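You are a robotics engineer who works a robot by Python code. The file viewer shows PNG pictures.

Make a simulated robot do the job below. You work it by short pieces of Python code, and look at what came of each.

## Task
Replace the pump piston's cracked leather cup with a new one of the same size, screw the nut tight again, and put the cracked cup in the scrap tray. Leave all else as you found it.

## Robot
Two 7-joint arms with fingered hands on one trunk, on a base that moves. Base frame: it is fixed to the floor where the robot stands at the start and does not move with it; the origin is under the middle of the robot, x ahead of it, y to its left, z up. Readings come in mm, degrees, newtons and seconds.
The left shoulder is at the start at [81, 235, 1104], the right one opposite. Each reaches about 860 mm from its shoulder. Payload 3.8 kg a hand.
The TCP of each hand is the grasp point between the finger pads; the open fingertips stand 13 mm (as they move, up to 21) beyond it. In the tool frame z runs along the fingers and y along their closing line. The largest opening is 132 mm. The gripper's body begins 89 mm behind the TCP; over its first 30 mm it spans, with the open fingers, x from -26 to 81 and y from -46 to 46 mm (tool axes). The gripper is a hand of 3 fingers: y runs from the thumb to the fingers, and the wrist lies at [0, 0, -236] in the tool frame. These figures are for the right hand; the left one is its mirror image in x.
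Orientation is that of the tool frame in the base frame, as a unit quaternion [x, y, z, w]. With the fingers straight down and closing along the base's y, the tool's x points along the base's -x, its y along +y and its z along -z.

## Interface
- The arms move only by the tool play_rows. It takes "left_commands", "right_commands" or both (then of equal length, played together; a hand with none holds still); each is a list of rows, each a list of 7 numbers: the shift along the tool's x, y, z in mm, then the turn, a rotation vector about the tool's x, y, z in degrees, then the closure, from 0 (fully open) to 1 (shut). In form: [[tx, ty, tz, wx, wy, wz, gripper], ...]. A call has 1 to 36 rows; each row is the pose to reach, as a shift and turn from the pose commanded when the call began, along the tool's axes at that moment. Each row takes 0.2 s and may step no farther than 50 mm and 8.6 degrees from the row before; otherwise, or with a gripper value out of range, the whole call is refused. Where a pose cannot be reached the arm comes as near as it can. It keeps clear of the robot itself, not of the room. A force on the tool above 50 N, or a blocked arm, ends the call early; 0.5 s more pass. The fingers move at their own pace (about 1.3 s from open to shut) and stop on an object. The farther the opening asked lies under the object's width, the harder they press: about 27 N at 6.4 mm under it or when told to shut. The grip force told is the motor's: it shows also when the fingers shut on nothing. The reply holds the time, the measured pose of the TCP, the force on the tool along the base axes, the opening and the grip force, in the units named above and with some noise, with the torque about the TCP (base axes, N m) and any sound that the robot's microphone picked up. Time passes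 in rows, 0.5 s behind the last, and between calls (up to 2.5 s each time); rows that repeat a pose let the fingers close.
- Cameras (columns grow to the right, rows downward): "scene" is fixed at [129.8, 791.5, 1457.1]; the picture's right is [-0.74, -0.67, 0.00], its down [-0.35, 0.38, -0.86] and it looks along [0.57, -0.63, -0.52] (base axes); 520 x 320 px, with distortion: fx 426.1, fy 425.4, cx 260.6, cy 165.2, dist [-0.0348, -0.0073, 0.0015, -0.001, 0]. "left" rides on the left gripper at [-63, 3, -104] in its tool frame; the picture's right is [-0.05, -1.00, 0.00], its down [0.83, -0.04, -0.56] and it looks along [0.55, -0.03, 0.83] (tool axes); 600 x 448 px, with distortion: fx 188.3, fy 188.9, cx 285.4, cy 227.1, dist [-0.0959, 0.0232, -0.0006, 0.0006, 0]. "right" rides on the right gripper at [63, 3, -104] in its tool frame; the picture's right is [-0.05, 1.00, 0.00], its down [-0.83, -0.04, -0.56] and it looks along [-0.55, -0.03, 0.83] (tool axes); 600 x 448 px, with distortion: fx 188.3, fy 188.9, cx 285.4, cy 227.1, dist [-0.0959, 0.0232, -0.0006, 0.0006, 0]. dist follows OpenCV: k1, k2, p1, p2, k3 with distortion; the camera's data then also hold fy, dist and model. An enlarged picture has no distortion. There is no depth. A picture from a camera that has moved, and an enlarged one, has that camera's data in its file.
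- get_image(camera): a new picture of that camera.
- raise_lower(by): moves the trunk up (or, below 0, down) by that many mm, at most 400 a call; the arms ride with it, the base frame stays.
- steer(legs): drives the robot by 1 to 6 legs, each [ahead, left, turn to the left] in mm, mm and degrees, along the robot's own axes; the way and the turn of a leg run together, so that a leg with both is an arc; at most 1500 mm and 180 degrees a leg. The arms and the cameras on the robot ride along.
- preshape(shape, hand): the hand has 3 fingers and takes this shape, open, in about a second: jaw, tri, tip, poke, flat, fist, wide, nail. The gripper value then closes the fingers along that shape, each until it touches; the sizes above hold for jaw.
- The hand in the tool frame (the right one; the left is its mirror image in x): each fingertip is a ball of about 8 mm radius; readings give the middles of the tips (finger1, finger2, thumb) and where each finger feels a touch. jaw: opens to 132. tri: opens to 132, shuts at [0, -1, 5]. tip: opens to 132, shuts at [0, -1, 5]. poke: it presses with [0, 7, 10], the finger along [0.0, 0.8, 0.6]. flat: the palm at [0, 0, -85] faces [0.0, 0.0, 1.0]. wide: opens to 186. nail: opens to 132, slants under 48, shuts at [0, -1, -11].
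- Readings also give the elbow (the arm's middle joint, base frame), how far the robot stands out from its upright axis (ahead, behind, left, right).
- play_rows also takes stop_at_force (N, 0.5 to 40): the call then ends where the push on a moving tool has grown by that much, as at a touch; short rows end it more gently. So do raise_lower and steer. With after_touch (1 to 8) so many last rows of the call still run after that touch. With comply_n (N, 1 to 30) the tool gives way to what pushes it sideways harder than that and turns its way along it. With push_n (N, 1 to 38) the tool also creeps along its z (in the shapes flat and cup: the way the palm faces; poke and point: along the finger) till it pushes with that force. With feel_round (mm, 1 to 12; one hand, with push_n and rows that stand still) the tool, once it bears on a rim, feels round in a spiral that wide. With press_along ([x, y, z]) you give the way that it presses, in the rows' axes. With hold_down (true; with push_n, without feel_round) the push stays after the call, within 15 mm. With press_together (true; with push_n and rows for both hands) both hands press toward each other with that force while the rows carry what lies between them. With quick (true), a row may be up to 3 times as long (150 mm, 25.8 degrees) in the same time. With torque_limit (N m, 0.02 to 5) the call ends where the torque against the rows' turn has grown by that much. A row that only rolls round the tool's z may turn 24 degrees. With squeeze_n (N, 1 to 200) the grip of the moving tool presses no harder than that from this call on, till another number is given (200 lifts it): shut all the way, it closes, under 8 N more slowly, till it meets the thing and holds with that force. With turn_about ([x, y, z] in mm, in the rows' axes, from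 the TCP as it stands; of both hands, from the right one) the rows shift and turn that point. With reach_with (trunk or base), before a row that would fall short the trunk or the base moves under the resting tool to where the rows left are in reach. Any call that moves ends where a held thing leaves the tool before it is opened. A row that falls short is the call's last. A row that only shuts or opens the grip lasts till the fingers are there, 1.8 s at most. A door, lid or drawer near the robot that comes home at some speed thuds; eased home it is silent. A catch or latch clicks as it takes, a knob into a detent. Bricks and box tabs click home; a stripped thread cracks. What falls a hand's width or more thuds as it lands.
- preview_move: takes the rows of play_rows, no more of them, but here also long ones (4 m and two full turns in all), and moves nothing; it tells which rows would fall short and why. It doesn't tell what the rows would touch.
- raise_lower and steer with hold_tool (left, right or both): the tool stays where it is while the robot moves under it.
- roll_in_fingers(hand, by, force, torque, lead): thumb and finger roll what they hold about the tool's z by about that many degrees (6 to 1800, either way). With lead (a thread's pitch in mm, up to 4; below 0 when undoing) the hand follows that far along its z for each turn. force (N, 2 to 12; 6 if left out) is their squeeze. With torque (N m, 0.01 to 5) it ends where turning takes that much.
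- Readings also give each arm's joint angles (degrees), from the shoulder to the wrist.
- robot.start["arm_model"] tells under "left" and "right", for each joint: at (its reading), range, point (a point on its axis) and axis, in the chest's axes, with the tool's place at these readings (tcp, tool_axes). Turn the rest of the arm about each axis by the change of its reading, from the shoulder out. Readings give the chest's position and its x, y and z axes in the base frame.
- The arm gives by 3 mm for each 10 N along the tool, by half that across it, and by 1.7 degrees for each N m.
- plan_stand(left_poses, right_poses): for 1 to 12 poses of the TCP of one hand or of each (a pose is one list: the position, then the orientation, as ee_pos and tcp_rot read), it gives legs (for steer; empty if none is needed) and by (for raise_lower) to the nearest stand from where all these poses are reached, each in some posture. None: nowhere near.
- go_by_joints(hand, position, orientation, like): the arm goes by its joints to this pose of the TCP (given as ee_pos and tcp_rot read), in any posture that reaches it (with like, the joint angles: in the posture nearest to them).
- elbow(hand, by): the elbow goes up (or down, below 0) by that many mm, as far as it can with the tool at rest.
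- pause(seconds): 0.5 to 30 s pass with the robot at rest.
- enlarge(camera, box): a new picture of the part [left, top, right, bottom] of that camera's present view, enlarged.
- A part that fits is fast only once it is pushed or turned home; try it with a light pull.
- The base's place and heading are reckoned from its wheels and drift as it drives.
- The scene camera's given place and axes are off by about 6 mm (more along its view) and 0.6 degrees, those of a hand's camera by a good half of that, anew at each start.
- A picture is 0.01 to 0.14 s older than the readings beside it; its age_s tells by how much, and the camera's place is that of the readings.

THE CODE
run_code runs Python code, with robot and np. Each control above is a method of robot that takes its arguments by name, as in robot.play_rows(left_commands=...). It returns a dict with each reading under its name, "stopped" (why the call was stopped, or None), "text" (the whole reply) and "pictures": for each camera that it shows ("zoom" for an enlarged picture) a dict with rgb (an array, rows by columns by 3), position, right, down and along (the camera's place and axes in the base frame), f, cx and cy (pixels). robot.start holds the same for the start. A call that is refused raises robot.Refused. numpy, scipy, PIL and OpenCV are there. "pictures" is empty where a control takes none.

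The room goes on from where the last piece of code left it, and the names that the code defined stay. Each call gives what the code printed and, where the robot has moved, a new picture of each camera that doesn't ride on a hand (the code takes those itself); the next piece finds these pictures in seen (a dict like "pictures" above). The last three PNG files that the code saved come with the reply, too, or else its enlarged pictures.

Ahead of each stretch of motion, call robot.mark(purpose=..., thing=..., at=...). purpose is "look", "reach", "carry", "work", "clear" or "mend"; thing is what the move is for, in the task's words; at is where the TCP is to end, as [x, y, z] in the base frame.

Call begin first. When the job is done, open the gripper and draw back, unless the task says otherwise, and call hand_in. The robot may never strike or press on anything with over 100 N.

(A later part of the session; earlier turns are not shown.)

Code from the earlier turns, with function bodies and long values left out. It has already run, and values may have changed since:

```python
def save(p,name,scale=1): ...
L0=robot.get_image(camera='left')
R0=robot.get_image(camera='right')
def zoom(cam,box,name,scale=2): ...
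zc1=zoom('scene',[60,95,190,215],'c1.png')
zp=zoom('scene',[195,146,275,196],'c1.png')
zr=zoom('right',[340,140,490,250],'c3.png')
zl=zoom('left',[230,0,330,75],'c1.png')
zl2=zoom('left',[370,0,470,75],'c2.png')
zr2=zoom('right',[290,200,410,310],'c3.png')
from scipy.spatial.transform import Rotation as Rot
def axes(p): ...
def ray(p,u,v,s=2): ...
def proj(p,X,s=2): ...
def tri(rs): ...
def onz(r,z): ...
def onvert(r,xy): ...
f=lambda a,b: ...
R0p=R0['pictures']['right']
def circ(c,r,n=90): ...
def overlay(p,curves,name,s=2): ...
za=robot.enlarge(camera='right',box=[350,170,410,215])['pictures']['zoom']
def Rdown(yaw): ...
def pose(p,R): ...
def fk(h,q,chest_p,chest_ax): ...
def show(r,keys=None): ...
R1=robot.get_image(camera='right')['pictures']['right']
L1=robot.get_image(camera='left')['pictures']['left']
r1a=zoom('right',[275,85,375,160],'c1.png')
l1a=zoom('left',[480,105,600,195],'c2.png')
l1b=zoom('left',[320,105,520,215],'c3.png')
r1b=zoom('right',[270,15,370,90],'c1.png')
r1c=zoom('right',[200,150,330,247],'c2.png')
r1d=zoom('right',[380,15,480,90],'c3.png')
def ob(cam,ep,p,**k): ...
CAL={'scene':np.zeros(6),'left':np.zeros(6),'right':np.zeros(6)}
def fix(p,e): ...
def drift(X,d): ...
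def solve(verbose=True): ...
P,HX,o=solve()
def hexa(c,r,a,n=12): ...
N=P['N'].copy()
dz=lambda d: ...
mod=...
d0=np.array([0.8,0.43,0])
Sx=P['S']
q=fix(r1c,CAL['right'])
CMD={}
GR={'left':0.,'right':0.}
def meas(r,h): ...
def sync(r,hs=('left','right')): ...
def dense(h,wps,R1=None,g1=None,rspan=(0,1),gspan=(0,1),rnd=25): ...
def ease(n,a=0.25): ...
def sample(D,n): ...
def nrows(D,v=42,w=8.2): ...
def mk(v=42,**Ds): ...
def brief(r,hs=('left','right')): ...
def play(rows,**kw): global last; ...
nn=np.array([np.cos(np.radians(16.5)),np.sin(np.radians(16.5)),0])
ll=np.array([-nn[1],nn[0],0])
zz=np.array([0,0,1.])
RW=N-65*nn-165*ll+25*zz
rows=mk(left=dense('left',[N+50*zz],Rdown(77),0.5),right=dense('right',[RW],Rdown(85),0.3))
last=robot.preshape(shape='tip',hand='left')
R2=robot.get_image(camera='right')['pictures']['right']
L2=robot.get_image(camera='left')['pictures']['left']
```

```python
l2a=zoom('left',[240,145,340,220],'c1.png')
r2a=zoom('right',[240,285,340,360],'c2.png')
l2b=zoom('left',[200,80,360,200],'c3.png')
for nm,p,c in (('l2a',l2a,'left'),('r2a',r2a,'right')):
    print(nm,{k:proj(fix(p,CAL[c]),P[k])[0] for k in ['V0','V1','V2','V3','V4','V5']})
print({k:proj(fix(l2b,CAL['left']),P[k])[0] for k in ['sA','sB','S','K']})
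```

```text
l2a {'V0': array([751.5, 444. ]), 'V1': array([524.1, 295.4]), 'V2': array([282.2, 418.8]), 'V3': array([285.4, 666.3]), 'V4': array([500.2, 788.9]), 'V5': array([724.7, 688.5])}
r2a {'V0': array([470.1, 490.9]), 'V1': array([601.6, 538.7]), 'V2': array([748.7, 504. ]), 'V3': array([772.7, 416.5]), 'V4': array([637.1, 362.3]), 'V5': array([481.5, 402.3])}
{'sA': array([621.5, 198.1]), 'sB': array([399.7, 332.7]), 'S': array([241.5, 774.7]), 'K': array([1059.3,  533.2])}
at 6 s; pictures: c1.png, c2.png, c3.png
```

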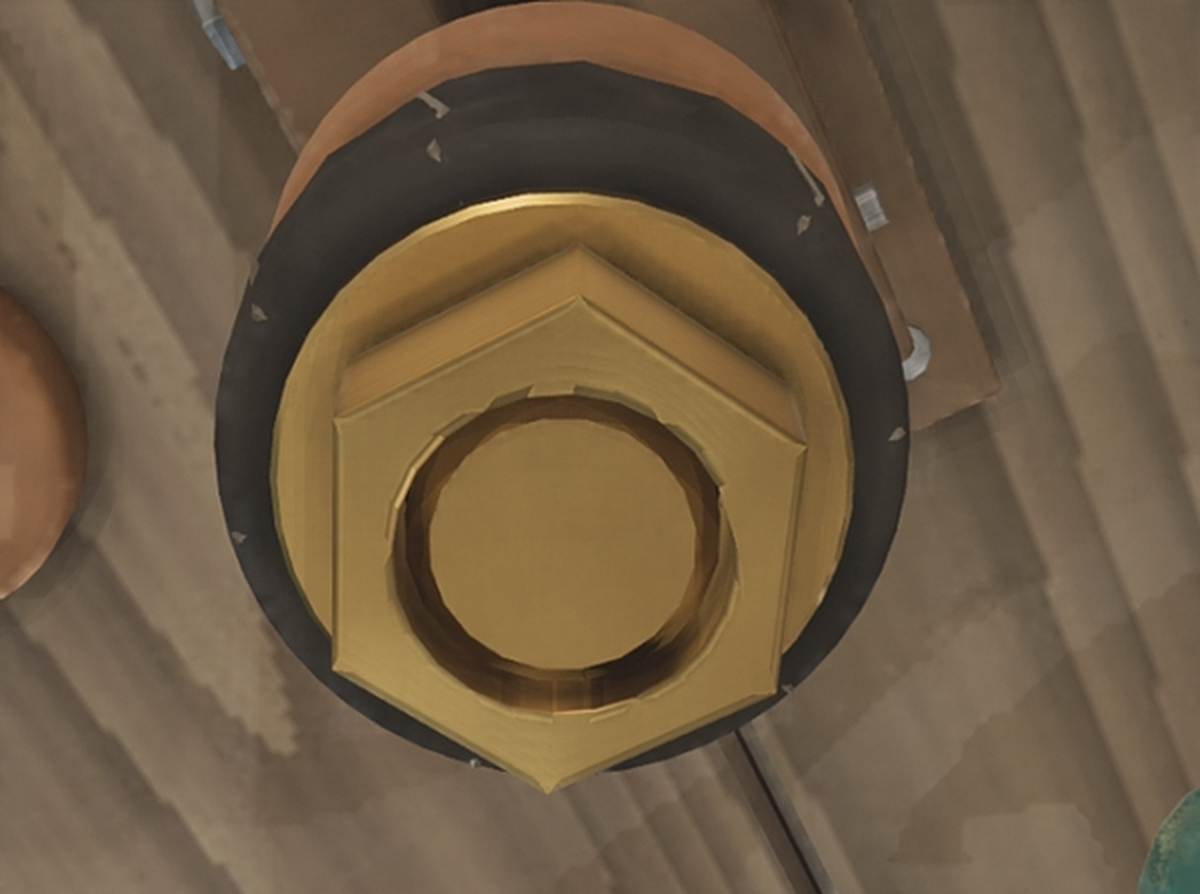

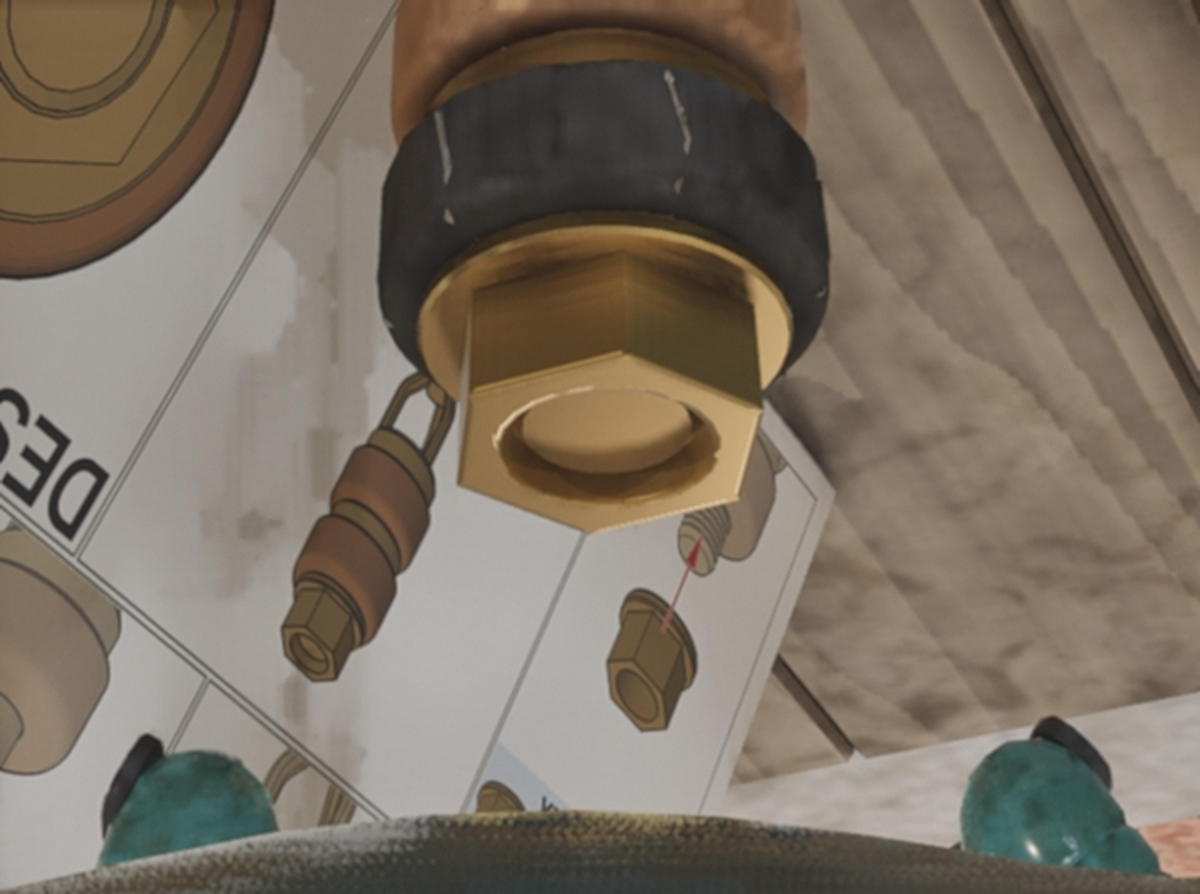

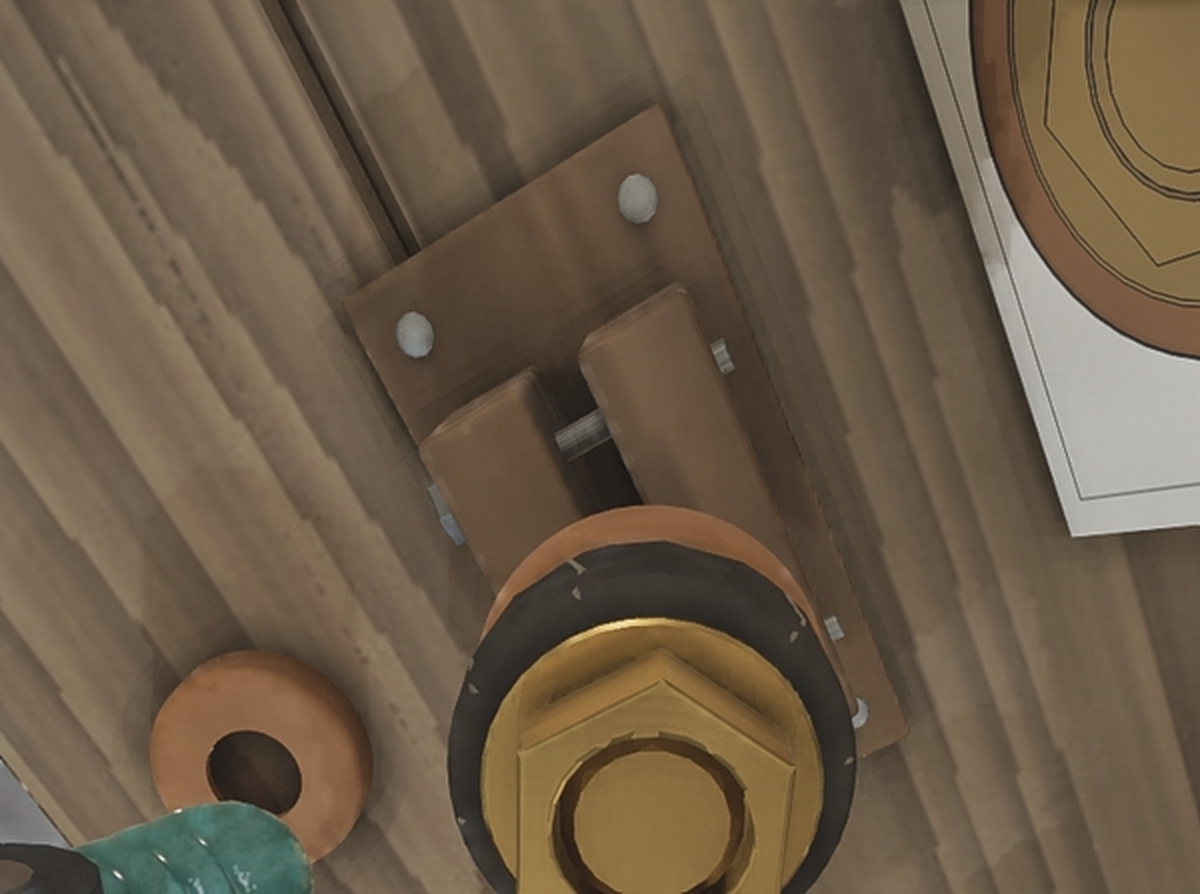

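```python
ob('left',1,l2a,V0=(805,447),V1=(580,296),V2=(335,418),V3=(334,668),V4=(548,794),V5=(776,692))
ob('right',1,r2a,V0=(461,485),V1=(592,533),V2=(738,498),V3=(761,408),V4=(623,351),V5=(469,391))
ob('left',1,l2b,sA=(637,198),sB=(415,334),S=(254,774),K=(1072,536))
P,HX,o=solve(); print(np.round(o.fun,1))
l2c=robot.enlarge(camera='left',box=[185,160,385,260])['pictures']['zoom']
r2c=robot.enlarge(camera='right',box=[185,160,385,260])['pictures']['zoom']
def ball(p,c,r,n=40):
    d=c-p['position']; d/=np.linalg.norm(d); a=np.cross(d,[0,0,1.]); a/=np.linalg.norm(a); b=np.cross(d,a)
    t=np.linspace(0,2*np.pi,n)[:,None]; return c+r*(np.cos(t)*a+np.sin(t)*b)
def tips(r,h):
    p,R=meas(r,h); return p+R.apply(np.array(r[h+'_fingertips']))
for p,h,nm in ((l2c,'left','c1.png'),(r2c,'right','c2.png')):
    q=fix(p,CAL[h]); overlay(q,[ball(q,t,8) for t in tips(last,h)],nm)
q=fix(r2a,CAL['right']); overlay(q,[ball(q,t,8) for t in tips(last,'left')],'c3.png')
```

```text
cost 13.150542493347194 132
{'scene': array([-1.75, -0.5 , -4.5 ,  0.5 ,  0.39, -0.2 ]), 'left': array([-2.47, -1.8 , -0.38,  0.2 ,  0.19, -0.11]), 'right': array([ 0.26,  0.94,  0.14, -0.18,  0.25,  0.19])} [ 2.14  0.87 -0.37]
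hex [728.69 217.39 991.37  19.45  17.03] [0.48 0.67 1.76 0.08 0.23]
{'B': array([567.93, 390.21, 813.03]), 'S': array([615.36, 178.02, 812.84]), 'sA': array([737.82, 285.35, 808.45]), 'sB': array([684.05, 269.15, 808.47]), 'sC': array([719.88, 150.14, 808.43]), 'sD': array([773.65, 166.11, 808.43]), 'K': array([832.04, 198.95, 801.73])}
sd [0.6  1.19 1.53 0.11 0.11 0.09 0.89 1.09 1.61 0.09 0.12 0.1 ]
[-0.4  0.1  0.1 -0.   0.2 -0.3  0.3  0.1  0.1  0.4  0.5  0.2  0.4 -0.1
  0.5 -0.4  0.3  0.4  0.4  0.6 -0.3 -0.3  0.8 -0.1 -0.7 -0.   0.2  0.5
 -0.1 -0.4 -0.3  0.2 -0.4 -0.3 -0.1 -0.1 -0.3 -0.4 -0.3  0.  -0.1 -0.3
  0.3  0.1 -0.4 -0.7  0.2  0.4  0.3  0.3 -0.   0.3  1.7 -0.7 -1.   1.4
 -0.3 -0.7 -0.4 -0.2 -0.   0.2 -0.1 -0.1  0.   0.2 -0.1  0.1  0.1  0.2
  0.   0.   0.1  0.1 -0.1 -0.2 -0.2  0.2 -0.1  0.6  0.1  0.2 -0.  -0.5
 -0.4 -0.2 -0.8 -0.5 -0.4 -0.5  0.1 -0.6  0.3 -0.1  0.6  0.7  0.   0.8
  0.2  0.1 -0.  -0.1  0.   0.4  0.  -0.3 -0.4 -0.1 -0.7  1.   0.8 -0.4
 -1.2 -0.9 -0.1  0.7  0.6 -0.4  0.1  0.5  0.  -0.6  0.8  0.6  0.3  0.1
 -0.4  0.1 -0.1 -0.1  0.3  0.6]
at 6 s; pictures: c1.png, c2.png, c3.png
```

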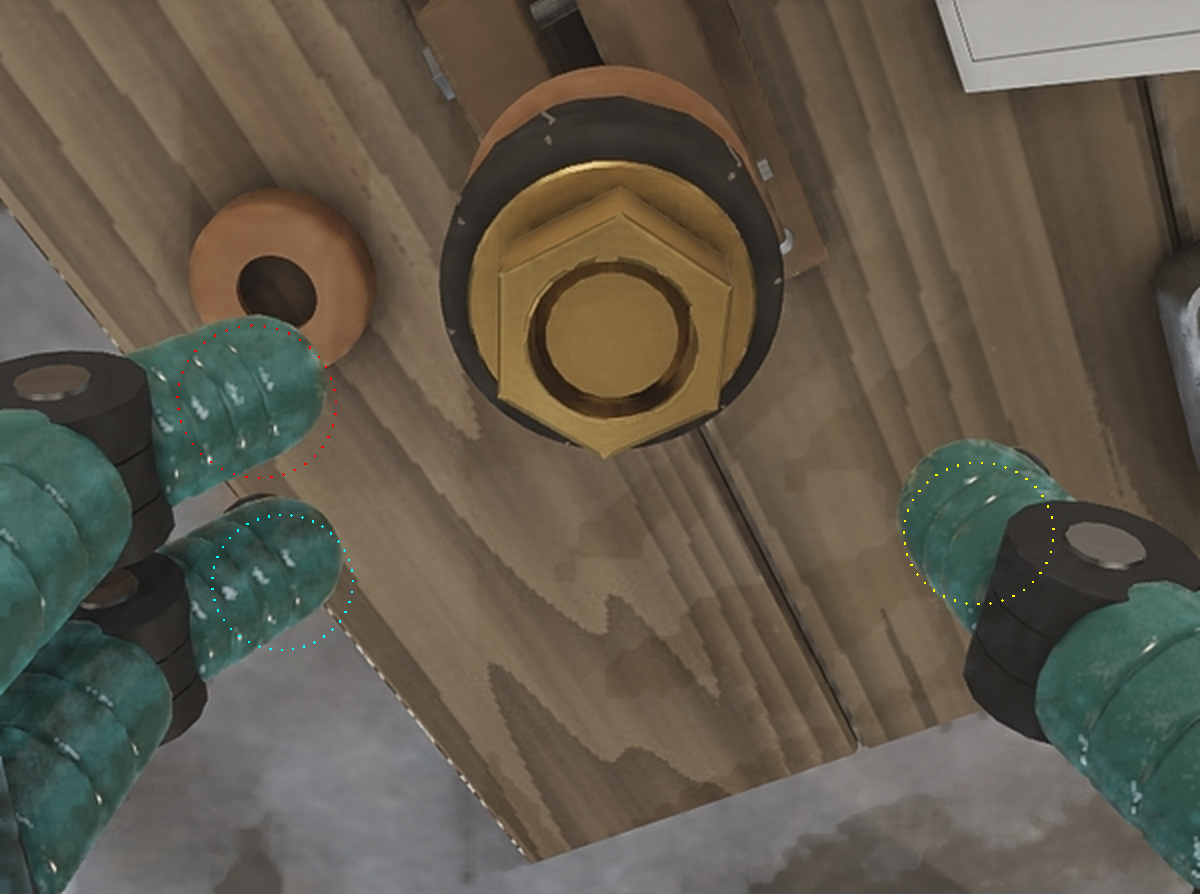

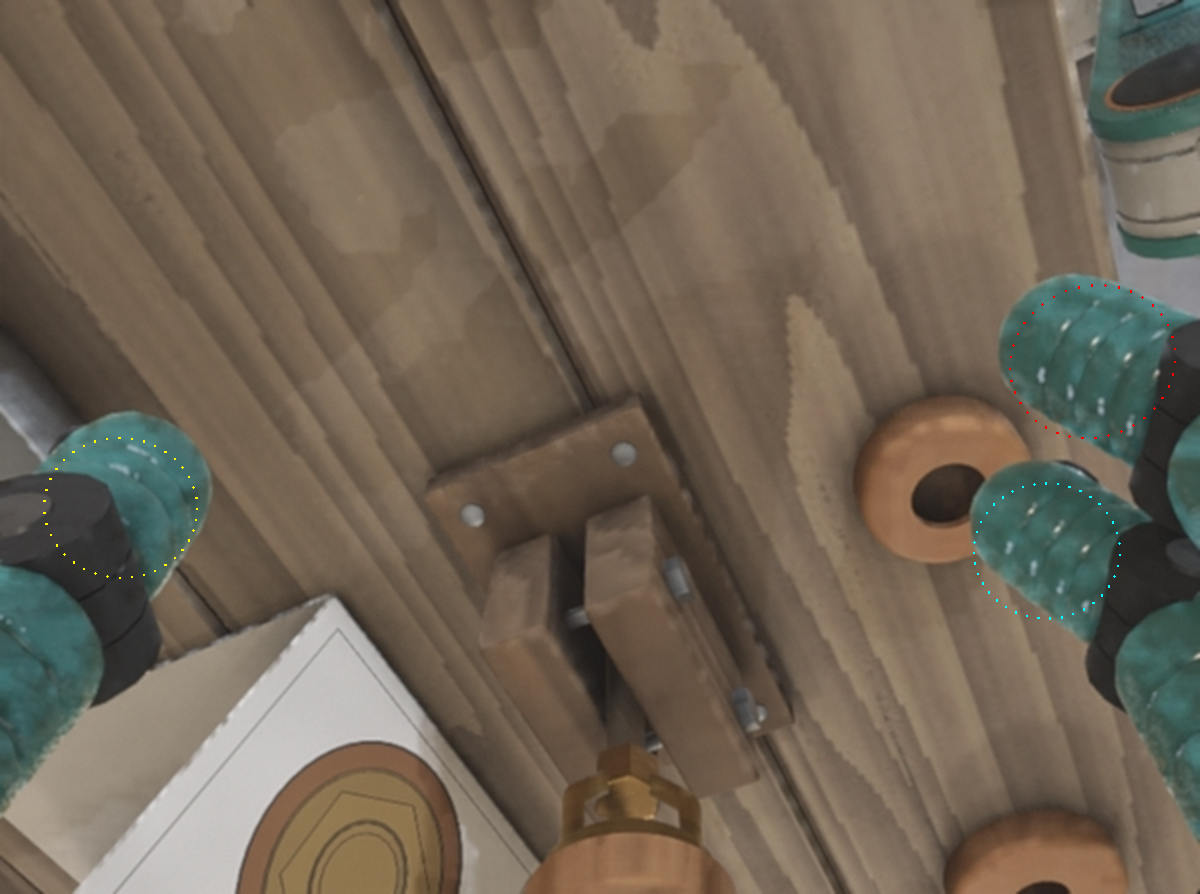

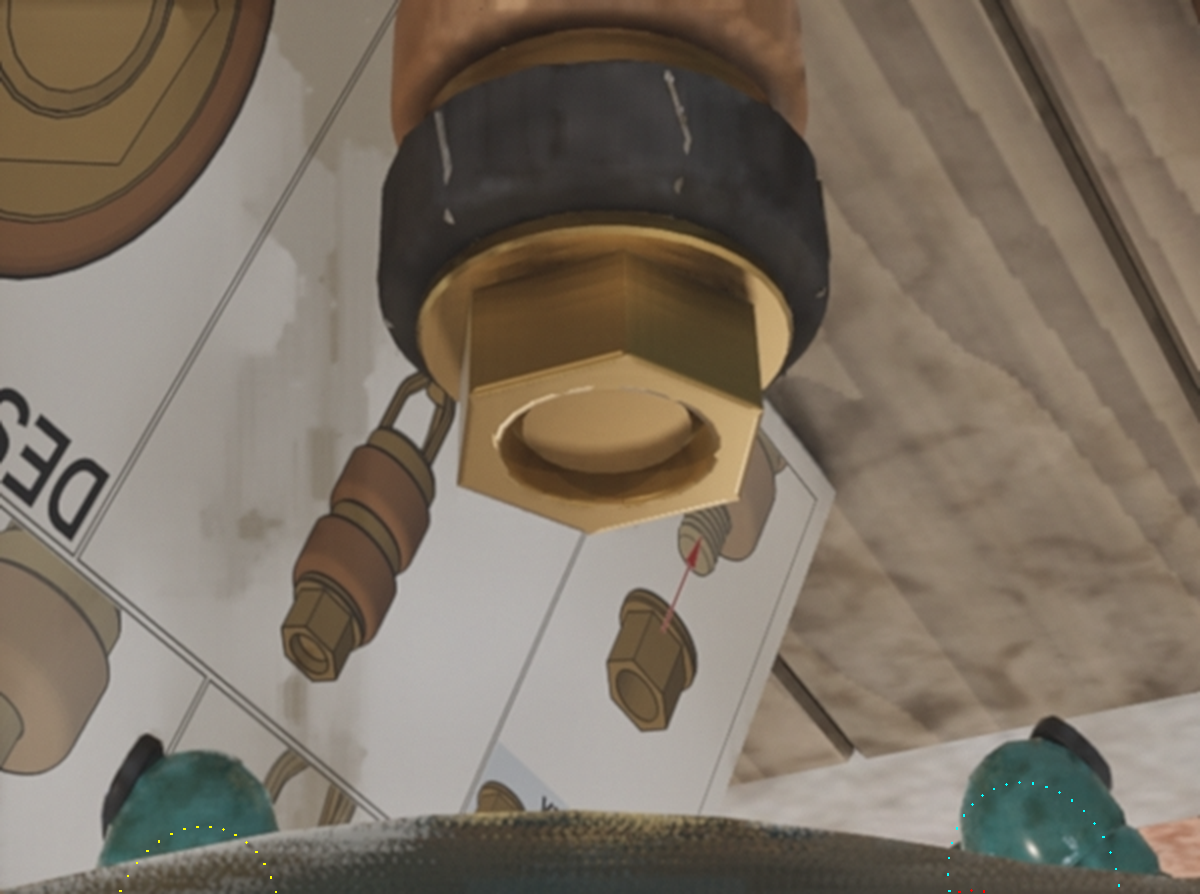

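```python
for z in (L2,l2a,l2c): print(z['position'],z['along'])
p,R=meas(last,'left'); print(p+R.apply([-63,3,-104]), CMD['left'][0])
N=P['N'].copy()
def line(h,p1,R1=None,g1=None,n=None,v=42,**k):
    D=dense(h,[p1],R1,g1,**k); n=n or nrows(D,v); return {h+'_commands':sample(D,n).round(3).tolist()}
yv=Rdown(77).apply([0,1,0])
tg=N+0.7*yv; tg[2]=996
print(tg)
play(line('left',tg,Rdown(77),0.62,n=6),stop_at_force=4)
r3a=zoom('right',[240,285,340,360],'c1.png')
l3a=zoom('left',[205,150,365,270],'c2.png')
q=fix(r3a,CAL['right']); overlay(q,[ball(q,t,8) for t in tips(last,'left')],'c1.png')
```

```text
[ 740.9  278.6 1144.4] [-0.1 -0.5 -0.8]
[ 740.9  278.6 1144.4] [-0.1 -0.5 -0.8]
[ 740.9  278.6 1144.4] [-0.1 -0.5 -0.8]
[ 741.1  278.6 1147.7] [ 727.3  216.5 1042.1]
[728.  217.5 996. ]
t 8.6 stopped: None
  left_ee_pos: [729.0, 217.8, 997.1]
  left_tcp_rot: [-0.621, 0.784, 0.001, -0.003]
  left_ft_force: [0.2, -0.6, -0.3]
  left_torque: [0.0, 0.0, -0.03]
  left_grip_width: 50.1
  left_finger_force: 0.1
  left_shape: tip
  left_fingertips: [[-11.8, 31.6, 4.5], [12.4, 31.4, 4.5], [-0.9, -34.0, 3.6]]
  left_joint angles: [126.9, 46.8, -74.8, 102.3, -71.2, 92.8, 54.6]
  left_elbow: [592.2, 483.2, 1210.6]
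  left joints allow a turn about the tool's z of: [230.0, -120.0]
at 9 s; pictures: scene, c2.png, c1.png
```

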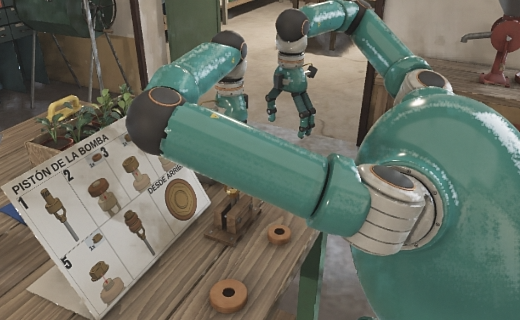

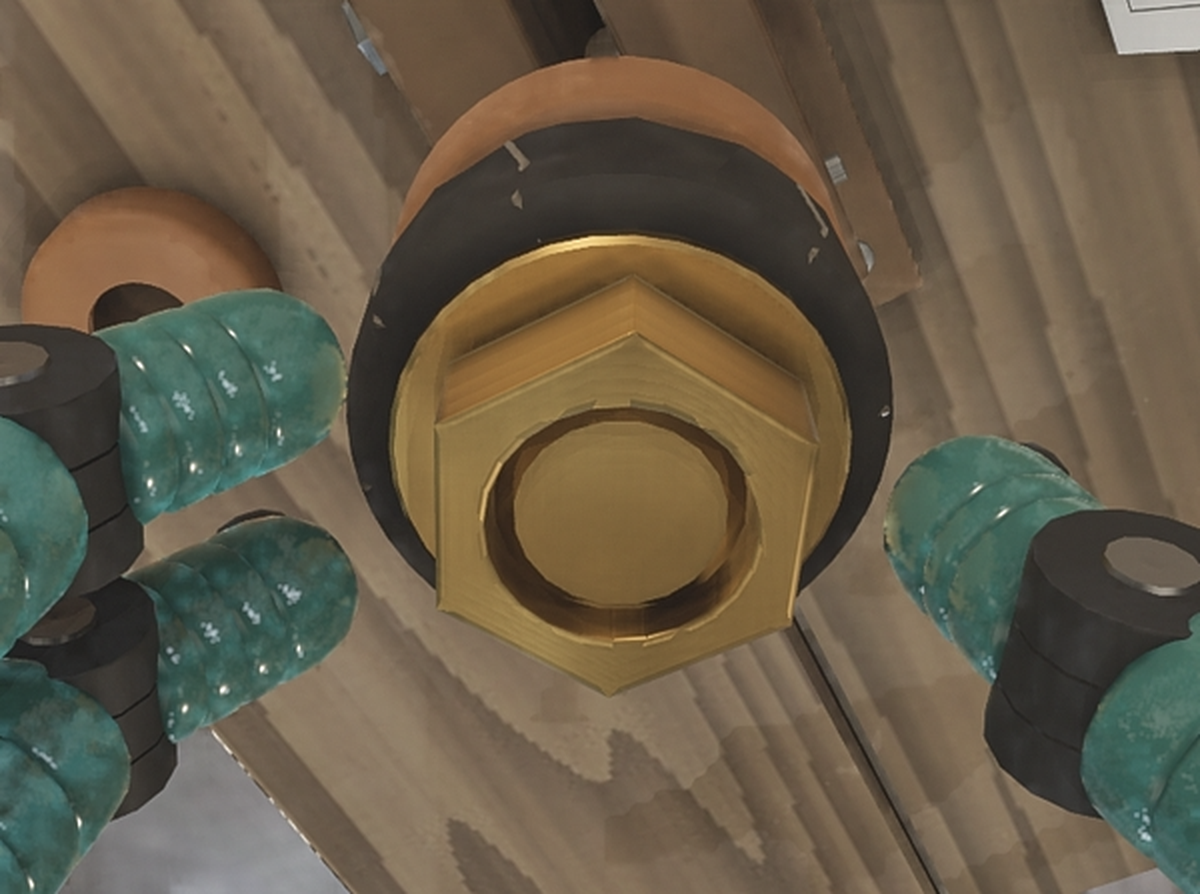

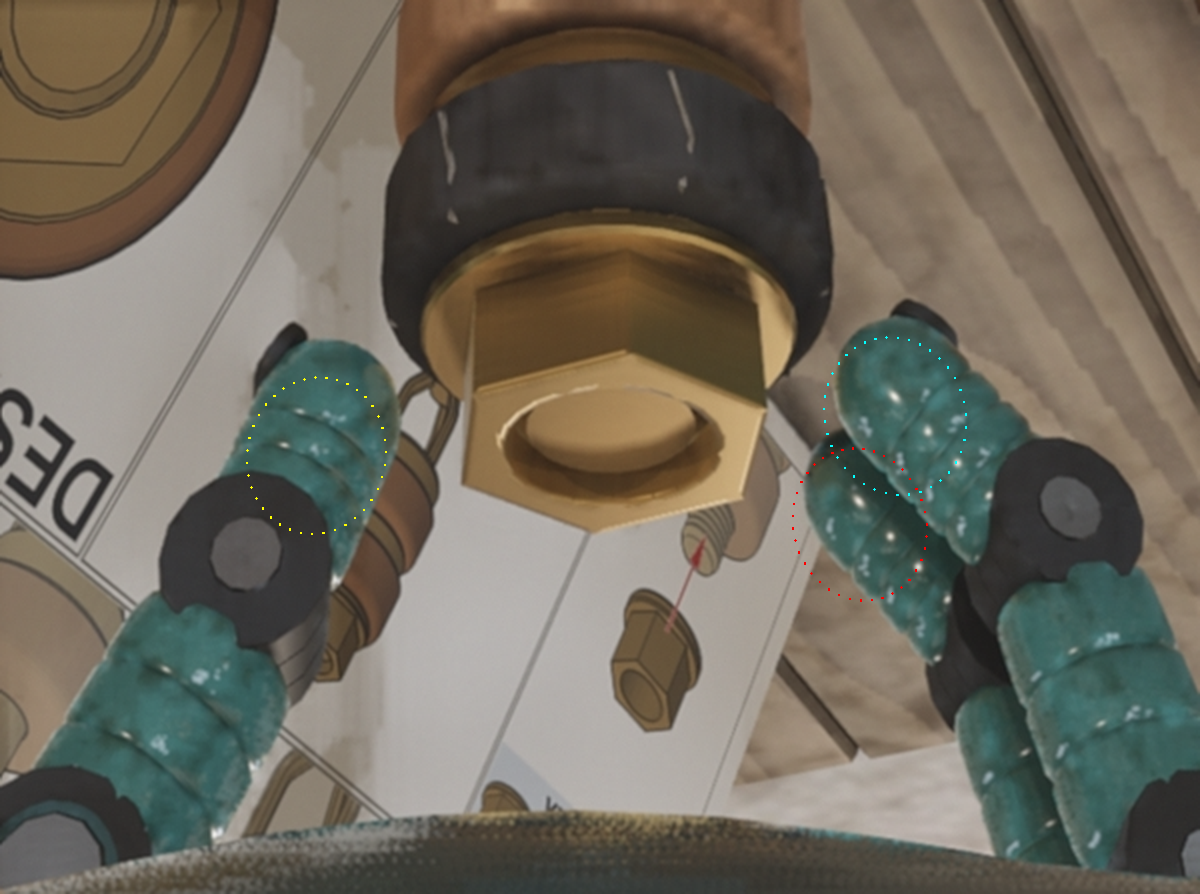

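```python
def off(pic,p,R): 
    return R.inv().apply(pic['position']-p), R.inv().apply(pic['along'])*100, R.inv().apply(pic['right'])*100
st=robot.start
with np.printoptions(precision=2):
    print('L0',off(L0['pictures']['left'],*meas(st,'left')))
    print('L1',off(L1,np.array([591.25,543.7,1102.5]),Rot.from_quat([-0.144,.99,0,0])))
    print('L2',off(L2,np.array([729.2,216.6,1043.7]),Rot.from_quat([-0.622, 0.783, 0.002, -0.002])),off(L2,np.array([727.3,216.5,1042.1]),Rdown(77)))
    print('L3',off(l3a,*meas(last,'left')),off(l3a,*CMD['left']))
    print('R0',off(R0['pictures']['right'],*meas(st,'right')))
    print('R1',off(R1,np.array([783.2,153.4,1171.8]),Rot.from_quat([-0.144,.99,0,0])))
    print('R2',off(R2,np.array([711.7,40.9,1019.0]),Rot.from_quat([-0.676, 0.737, -0.001, 0.001])),off(R2,*CMD['right']))
    print('R3',off(r3a,*meas(last,'right')),off(r3a,*CMD['right']))
print(R2['position'],r2a['position'],r3a['position'],last['right_ee_pos'])
print({k:proj(fix(l3a,CAL['left']),P[k])[0] for k in ['V0','V1','V2','V3','V4','V5']})
```

```text
L0 (array([ -64.09,    3.33, -102.8 ]), array([55.46, -2.87, 83.16]), array([ -5.41, -99.85,   0.16]))
L1 (array([ -63.81,    3.57, -102.9 ]), array([55.48, -2.91, 83.15]), array([ -5.27, -99.86,   0.02]))
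L2 (array([ -62.97,    3.19, -100.72]), array([55.47, -3.06, 83.15]), array([ -5.24, -99.86,  -0.18])) (array([ -63.57,    0.72, -102.3 ]), array([55.53, -2.53, 83.13]), array([ -5.11, -99.87,   0.38]))
L3 (array([ -63.28,    4.73, -103.2 ]), array([55.21, -2.97, 83.33]), array([ -5.33, -99.85,  -0.04])) (array([ -64.12,    3.01, -104.1 ]), array([55.5 , -2.3 , 83.15]), array([ -4.92, -99.87,   0.51]))
R0 (array([  61.6 ,    2.27, -101.9 ]), array([-55.41,  -2.5 ,  83.21]), array([-4.95, 99.88, -0.29]))
R1 (array([  63.26,    3.36, -103.2 ]), array([-55.48,  -2.88,  83.16]), array([-5.2 , 99.86,  0.  ]))
R2 (array([  63.43,    3.26, -101.42]), array([-55.42,  -3.03,  83.19]), array([-5.22, 99.86,  0.17])) (array([  62.38,    3.72, -103.26]), array([-55.43,  -3.21,  83.17]), array([-5.13, 99.87,  0.45]))
R3 (array([  63.34,    3.27, -101.42]), array([-55.4 ,  -3.02,  83.2 ]), array([-5.24, 99.86,  0.15])) (array([  62.27,    3.63, -103.36]), array([-55.41,  -3.28,  83.18]), array([-5.29, 99.86,  0.43]))
[ 702.7  -22.  1120.4] [ 702.7  -22.  1120.4] [ 702.8  -21.9 1120.5] [711.9, 40.9, 1019.1]
{'V0': array([834.3, 440.8]), 'V1': array([653.3, 329.5]), 'V2': array([455.1, 422.6]), 'V3': array([456.7, 603.5]), 'V4': array([625.4, 690.5]), 'V5': array([805.2, 619.1])}
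at 9 s; pictures: none, as the robot has not moved
```

```python
MOUNT={'left':(np.array([-63.4,3.2,-103.]),np.array([[-.0522,-.9986,0],[.8308,-.0434,-.5548],[.554,-.029,.832]])),
       'right':(np.array([63.4,3.2,-103.]),np.array([[-.0522,.9986,0],[-.8308,-.0434,-.5548],[-.554,-.029,.832]]))}
def remount(pic,h,p,R):
    m,A=MOUNT[h]; pic['pos0']=pic.get('pos0',pic['position']); pic['position']=p+R.apply(m); pic['right'],pic['down'],pic['along']=R.apply(A); pic['tcp']=(p,R); return pic
for z in (zl,zl2,L0['pictures']['left']): remount(z,'left',*meas(st,'left'))
for z in (zr,zr2,za,R0p): remount(z,'right',*meas(st,'right'))
for z in (L1,l1a,l1b): remount(z,'left',np.array([591.25,543.7,1102.5]),Rot.from_quat([-0.144,.99,0,0]))
for z in (R1,r1a,r1b,r1c,r1d): remount(z,'right',np.array([783.2,153.4,1171.8]),Rot.from_quat([-0.144,.99,0,0]))
for z in (L2,l2a,l2b,l2c): remount(z,'left',np.array([729.2,216.6,1043.7]),Rot.from_quat([-0.622, 0.783, 0.002, -0.002]))
for z in (R2,r2a,r2c): remount(z,'right',np.array([711.7,40.9,1019.0]),Rot.from_quat([-0.676, 0.737, -0.001, 0.001]))
remount(l3a,'left',*meas(last,'left')); remount(r3a,'right',*meas(last,'right'))
ob('left',1,l3a,V0=(816,443),V1=(636,333),V2=(436,426),V3=(439,609),V4=(609,695),V5=(789,625))
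ob('right',1,r2c,sC=(623,454),sD=(472,516),K=(331,596))
P,HX,o=solve(); print(np.round(o.fun,1))
def zoom(cam,box,name=None,scale=2):
    z=robot.enlarge(camera=cam,box=box)['pictures']['zoom']
    if cam!='scene': remount(z,cam,*meas(last,cam))
    if name: save(z,name,scale)
    return z
q=fix(l3a,CAL['left']); overlay(q,[ball(q,t,8) for t in tips(last,'left')],'c2.png')
q=fix(r3a,CAL['right']); overlay(q,[ball(q,t,8) for t in tips(last,'left')],'c1.png')
p,R=meas(last,'left'); print('nut top in tool',R.inv().apply(P['N']-p))
```

```text
cost 19.63502383834984 150
{'scene': array([-0.95, -1.39, -4.94,  0.49,  0.48, -0.15]), 'left': array([-3.41, -1.82, -0.2 ,  0.11,  0.32, -0.04]), 'right': array([ 0.93,  0.61,  0.1 , -0.17,  0.26,  0.2 ])} [ 0.97 -0.21 -0.46]
hex [727.86 217.38 992.57  19.45  17.02] [0.43 0.54 1.74 0.08 0.21]
{'B': array([567.44, 389.9 , 814.04]), 'S': array([614.77, 178.16, 814.59]), 'sA': array([737.1 , 285.42, 809.93]), 'sB': array([683.29, 269.13, 809.95]), 'sC': array([718.86, 150.32, 809.9 ]), 'sD': array([772.44, 166.31, 809.92]), 'K': array([831.55, 198.78, 802.21])}
sd [0.5  1.13 1.5  0.1  0.09 0.07 0.77 1.08 1.56 0.09 0.1  0.08]
[-0.4  0.1  0.4 -0.1  0.3  0.1  0.5  0.  -0.1  0.2  0.5  0.1  0.4 -0.1
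  0.4 -0.   0.4  0.4  0.6  0.5 -0.8 -0.3  0.9 -0.1 -0.7 -0.   0.2  0.4
 -0.1 -0.5 -0.2  0.2 -0.4 -0.3 -0.4 -0.3 -0.3 -0.4 -0.1  0.2  0.1 -0.6
  0.7 -0.1 -0.  -0.5  0.3  0.7  0.2  0.5 -0.1  0.2  2.  -0.6 -0.8  1.5
 -0.3 -0.6 -0.6 -0.2 -0.4 -0.2 -0.4 -0.2 -0.2  0.1 -0.3 -0.1 -0.  -0.1
 -0.1  0.1 -0.7  1.1 -0.5 -0.2 -0.3  0.5  0.1  0.6  0.3 -0.1 -0.1 -0.9
 -0.7 -0.5 -0.8 -0.6 -0.4 -0.7  0.  -0.8  0.2 -0.3  0.6  0.5  0.   0.8
  0.1  0.5  0.   0.3  0.3  0.2 -0.6 -0.3  0.6  0.3 -0.3 -0.1 -0.2  0.1
 -0.1 -0.1  0.2  0.1  0.3 -0.4 -0.3  0.4 -0.3 -0.2  0.8  1.  -0.2 -0.3
 -0.8  1.   1.  -0.3 -1.7 -0.9 -0.1  0.4  1.1 -0.1  0.5  0.3  0.  -0.6
  0.9  0.7  0.1 -0.  -0.5  0.1 -0.1 -0.1  0.1  0.8]
nut top in tool [0.7 1.  4.5]
at 9 s; pictures: c2.png, c1.png
```

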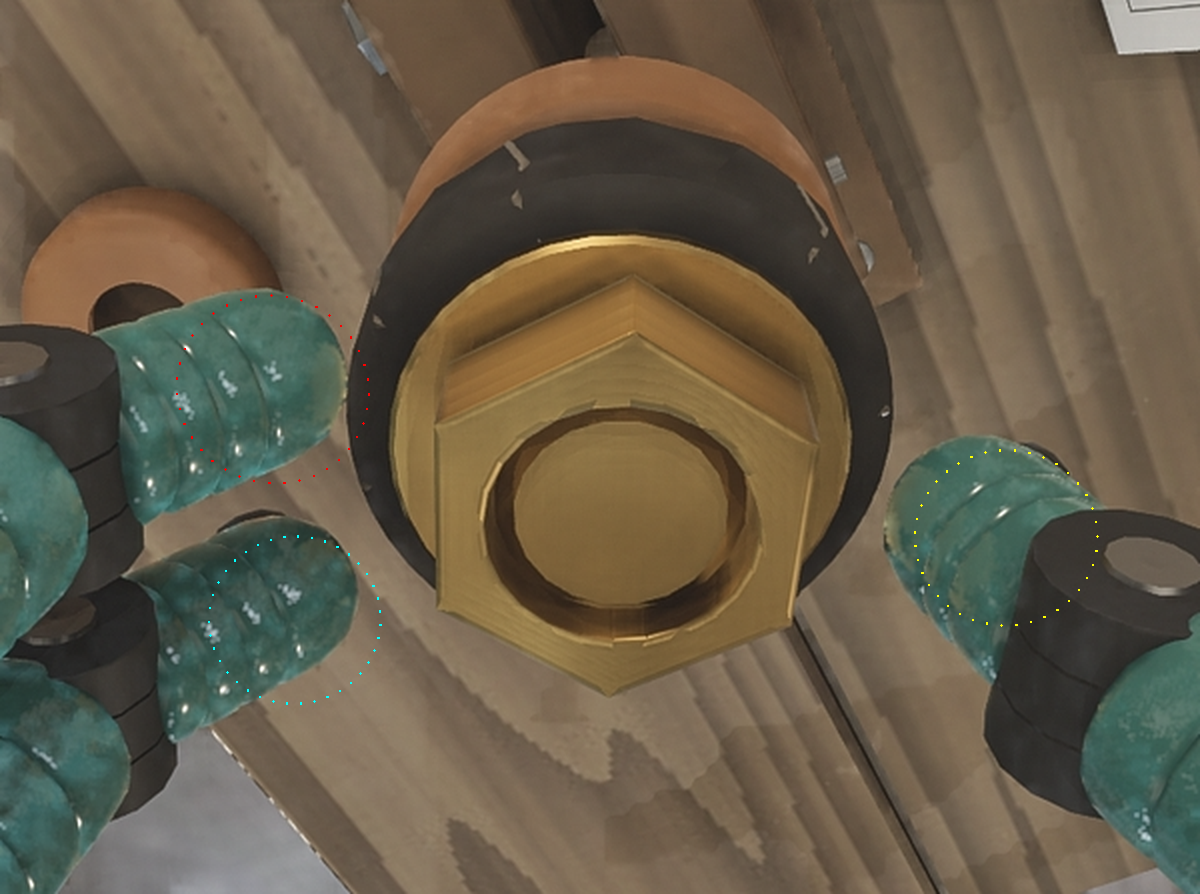

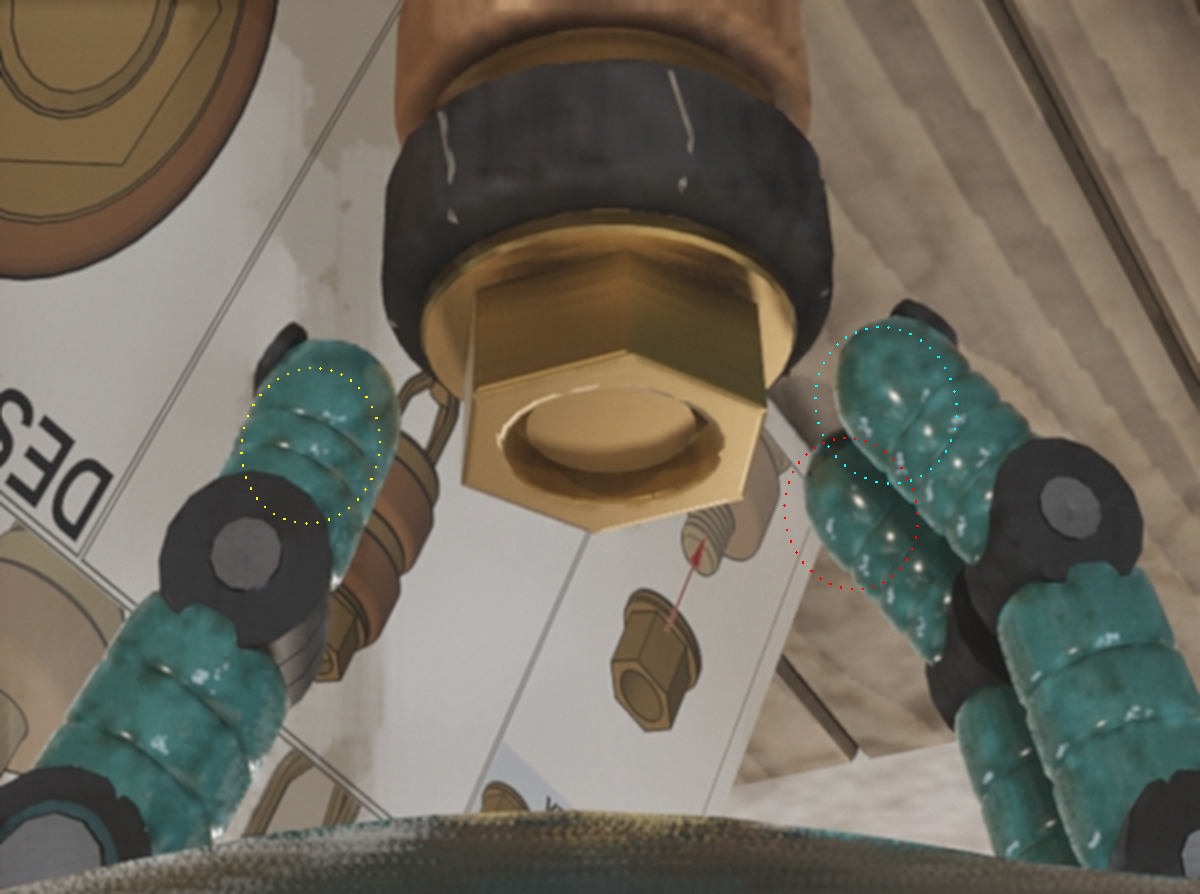

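```python
rows=[[0.5,0,1.0,0,0,0,0.69],[0.5,0,2,0,0,0,0.70],[0.5,0,3,0,0,0,0.70],[0.5,0,4,0,0,0,0.70],[0.5,0,5,0,0,0,0.70]]
play({'left_commands':rows},stop_at_force=2.5)
r4a=zoom('right',[240,285,340,360],'c1.png')
l4a=zoom('left',[205,150,365,270],'c2.png')
```

```text
t 10.0 stopped: None
  left_ee_pos: [727.5, 217.3, 991.8]
  left_tcp_rot: [-0.621, 0.784, 0.001, -0.003]
  left_ft_force: [0.3, 0.2, 0.4]
  left_torque: [-0.02, -0.03, 0.02]
  left_grip_width: 39.3
  left_finger_force: 0.1
  left_shape: tip
  left_fingertips: [[-12.3, 28.0, 4.9], [11.6, 27.6, 5.8], [0.1, -29.2, 4.0]]
  left_touch: [-, -, [-1.5, -23.2, 11.1]]
  left_joint angles: [126.5, 46.5, -75.0, 102.5, -71.7, 92.3, 54.9]
  left_elbow: [588.7, 484.2, 1208.1]
  left joints allow a turn about the tool's z of: [230.0, -120.0]
at 10 s; pictures: scene, c1.png, c2.png
```

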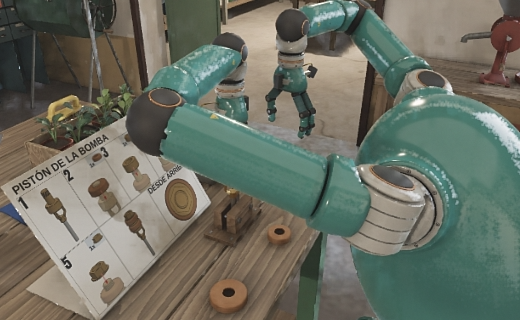

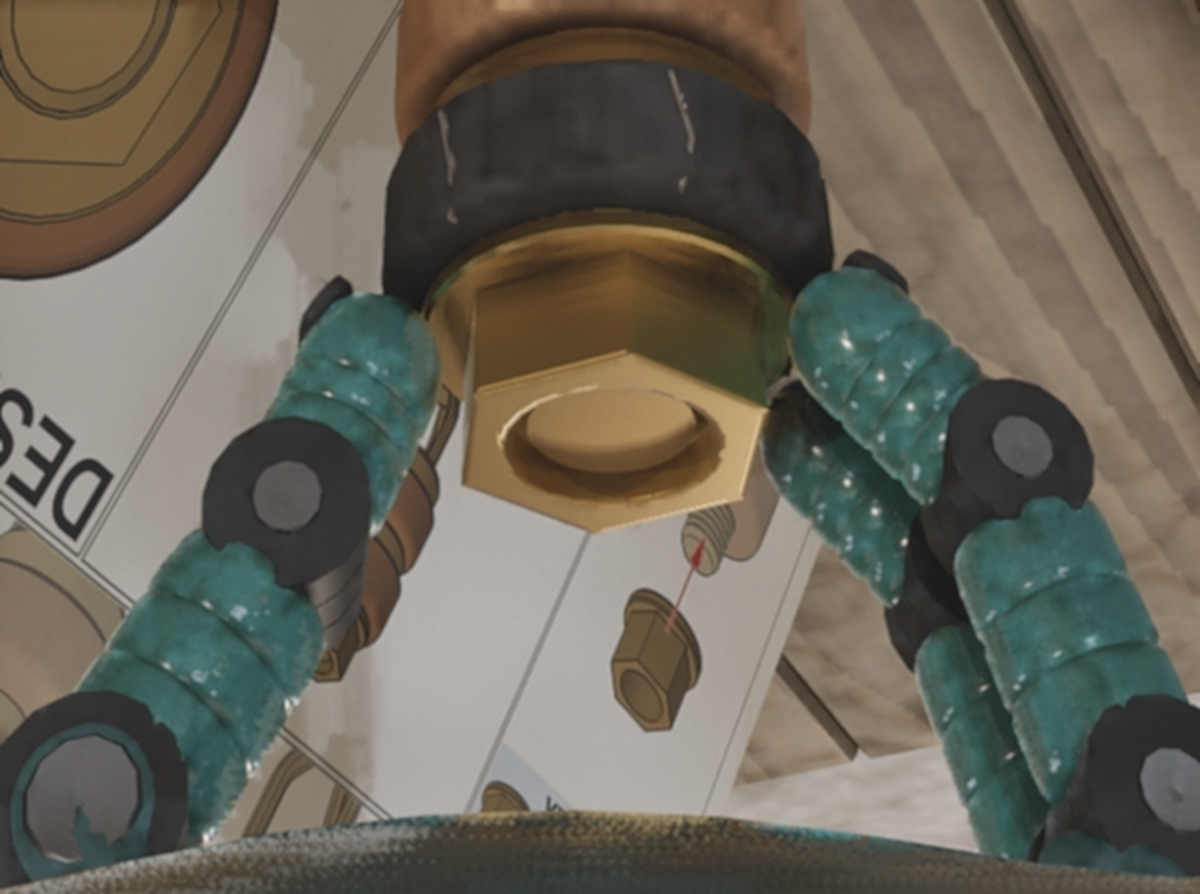

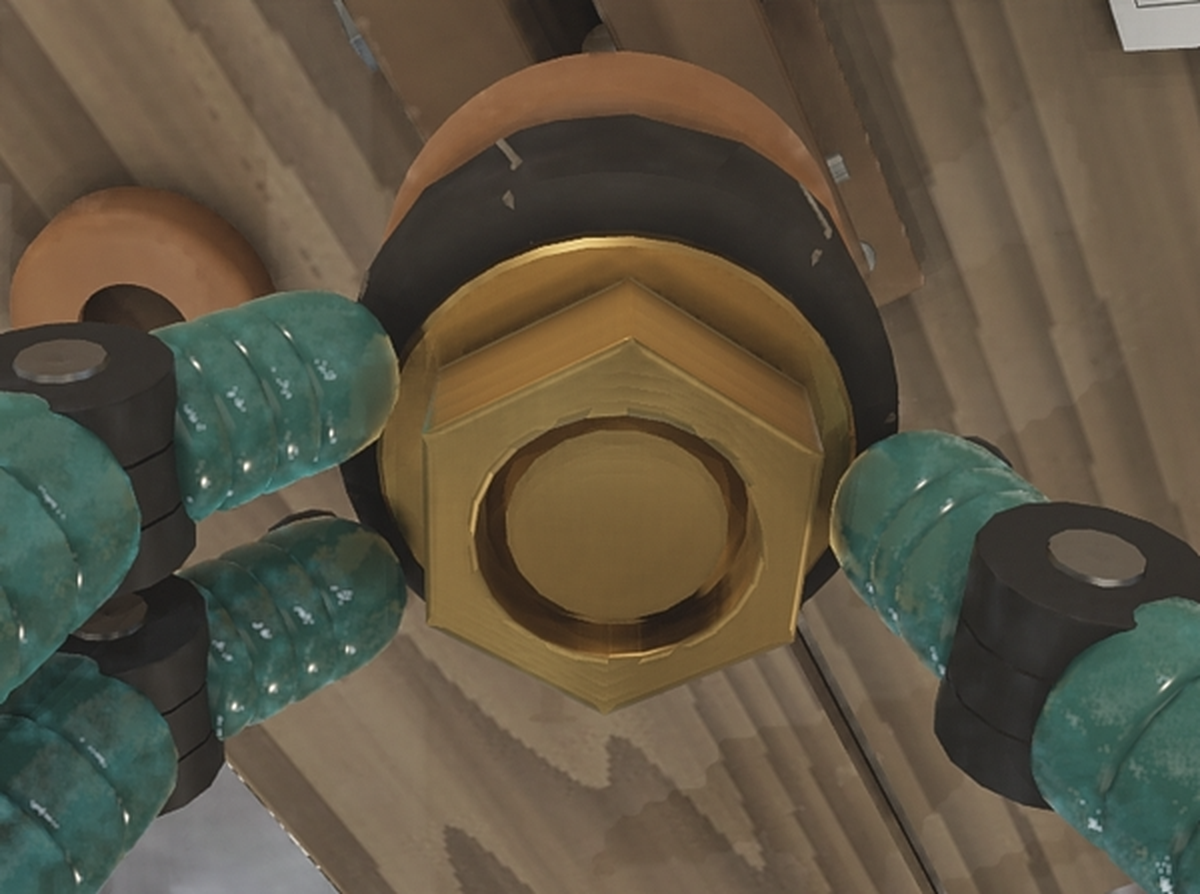

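```python
robot.mark(purpose='work',thing='unscrew the nut',at=[727.5,217.3,1007])
play({'left_commands':[[0,0,-1.6,0,0,0,0.72],[0,0,-1.6,0,0,0,1.0],[0,0,-1.6,0,0,0,1.0]]})
r5a=zoom('right',[240,285,340,360],'c1.png')
l5a=zoom('left',[205,150,365,270],'c2.png')
```

```text
t 11.4 stopped: None
  left_ee_pos: [729.1, 215.7, 994.0]
  left_tcp_rot: [-0.621, 0.784, 0.001, -0.003]
  left_ft_force: [1.5, -0.5, 0.4]
  left_mean force: [0.96, -0.27, 0.32]
  left_torque: [0.02, 0.01, -0.01]
  left_grip_width: 31.0
  left_finger_force: 13.5
  left_shape: tip
  left_fingertips: [[-11.9, 22.4, 4.9], [11.7, 23.3, 4.4], [-0.7, -23.1, 3.5]]
  left_touch: [[-10.9, 18.4, 6.1], [8.7, 17.1, 4.7], [0.4, -17.3, 4.2]]
  left_joint angles: [126.6, 46.5, -74.9, 102.4, -71.6, 92.4, 54.9]
  left_elbow: [593.0, 482.3, 1208.6]
  left joints allow a turn about the tool's z of: [230.0, -120.0]
at 11 s; pictures: scene, c1.png, c2.png
```

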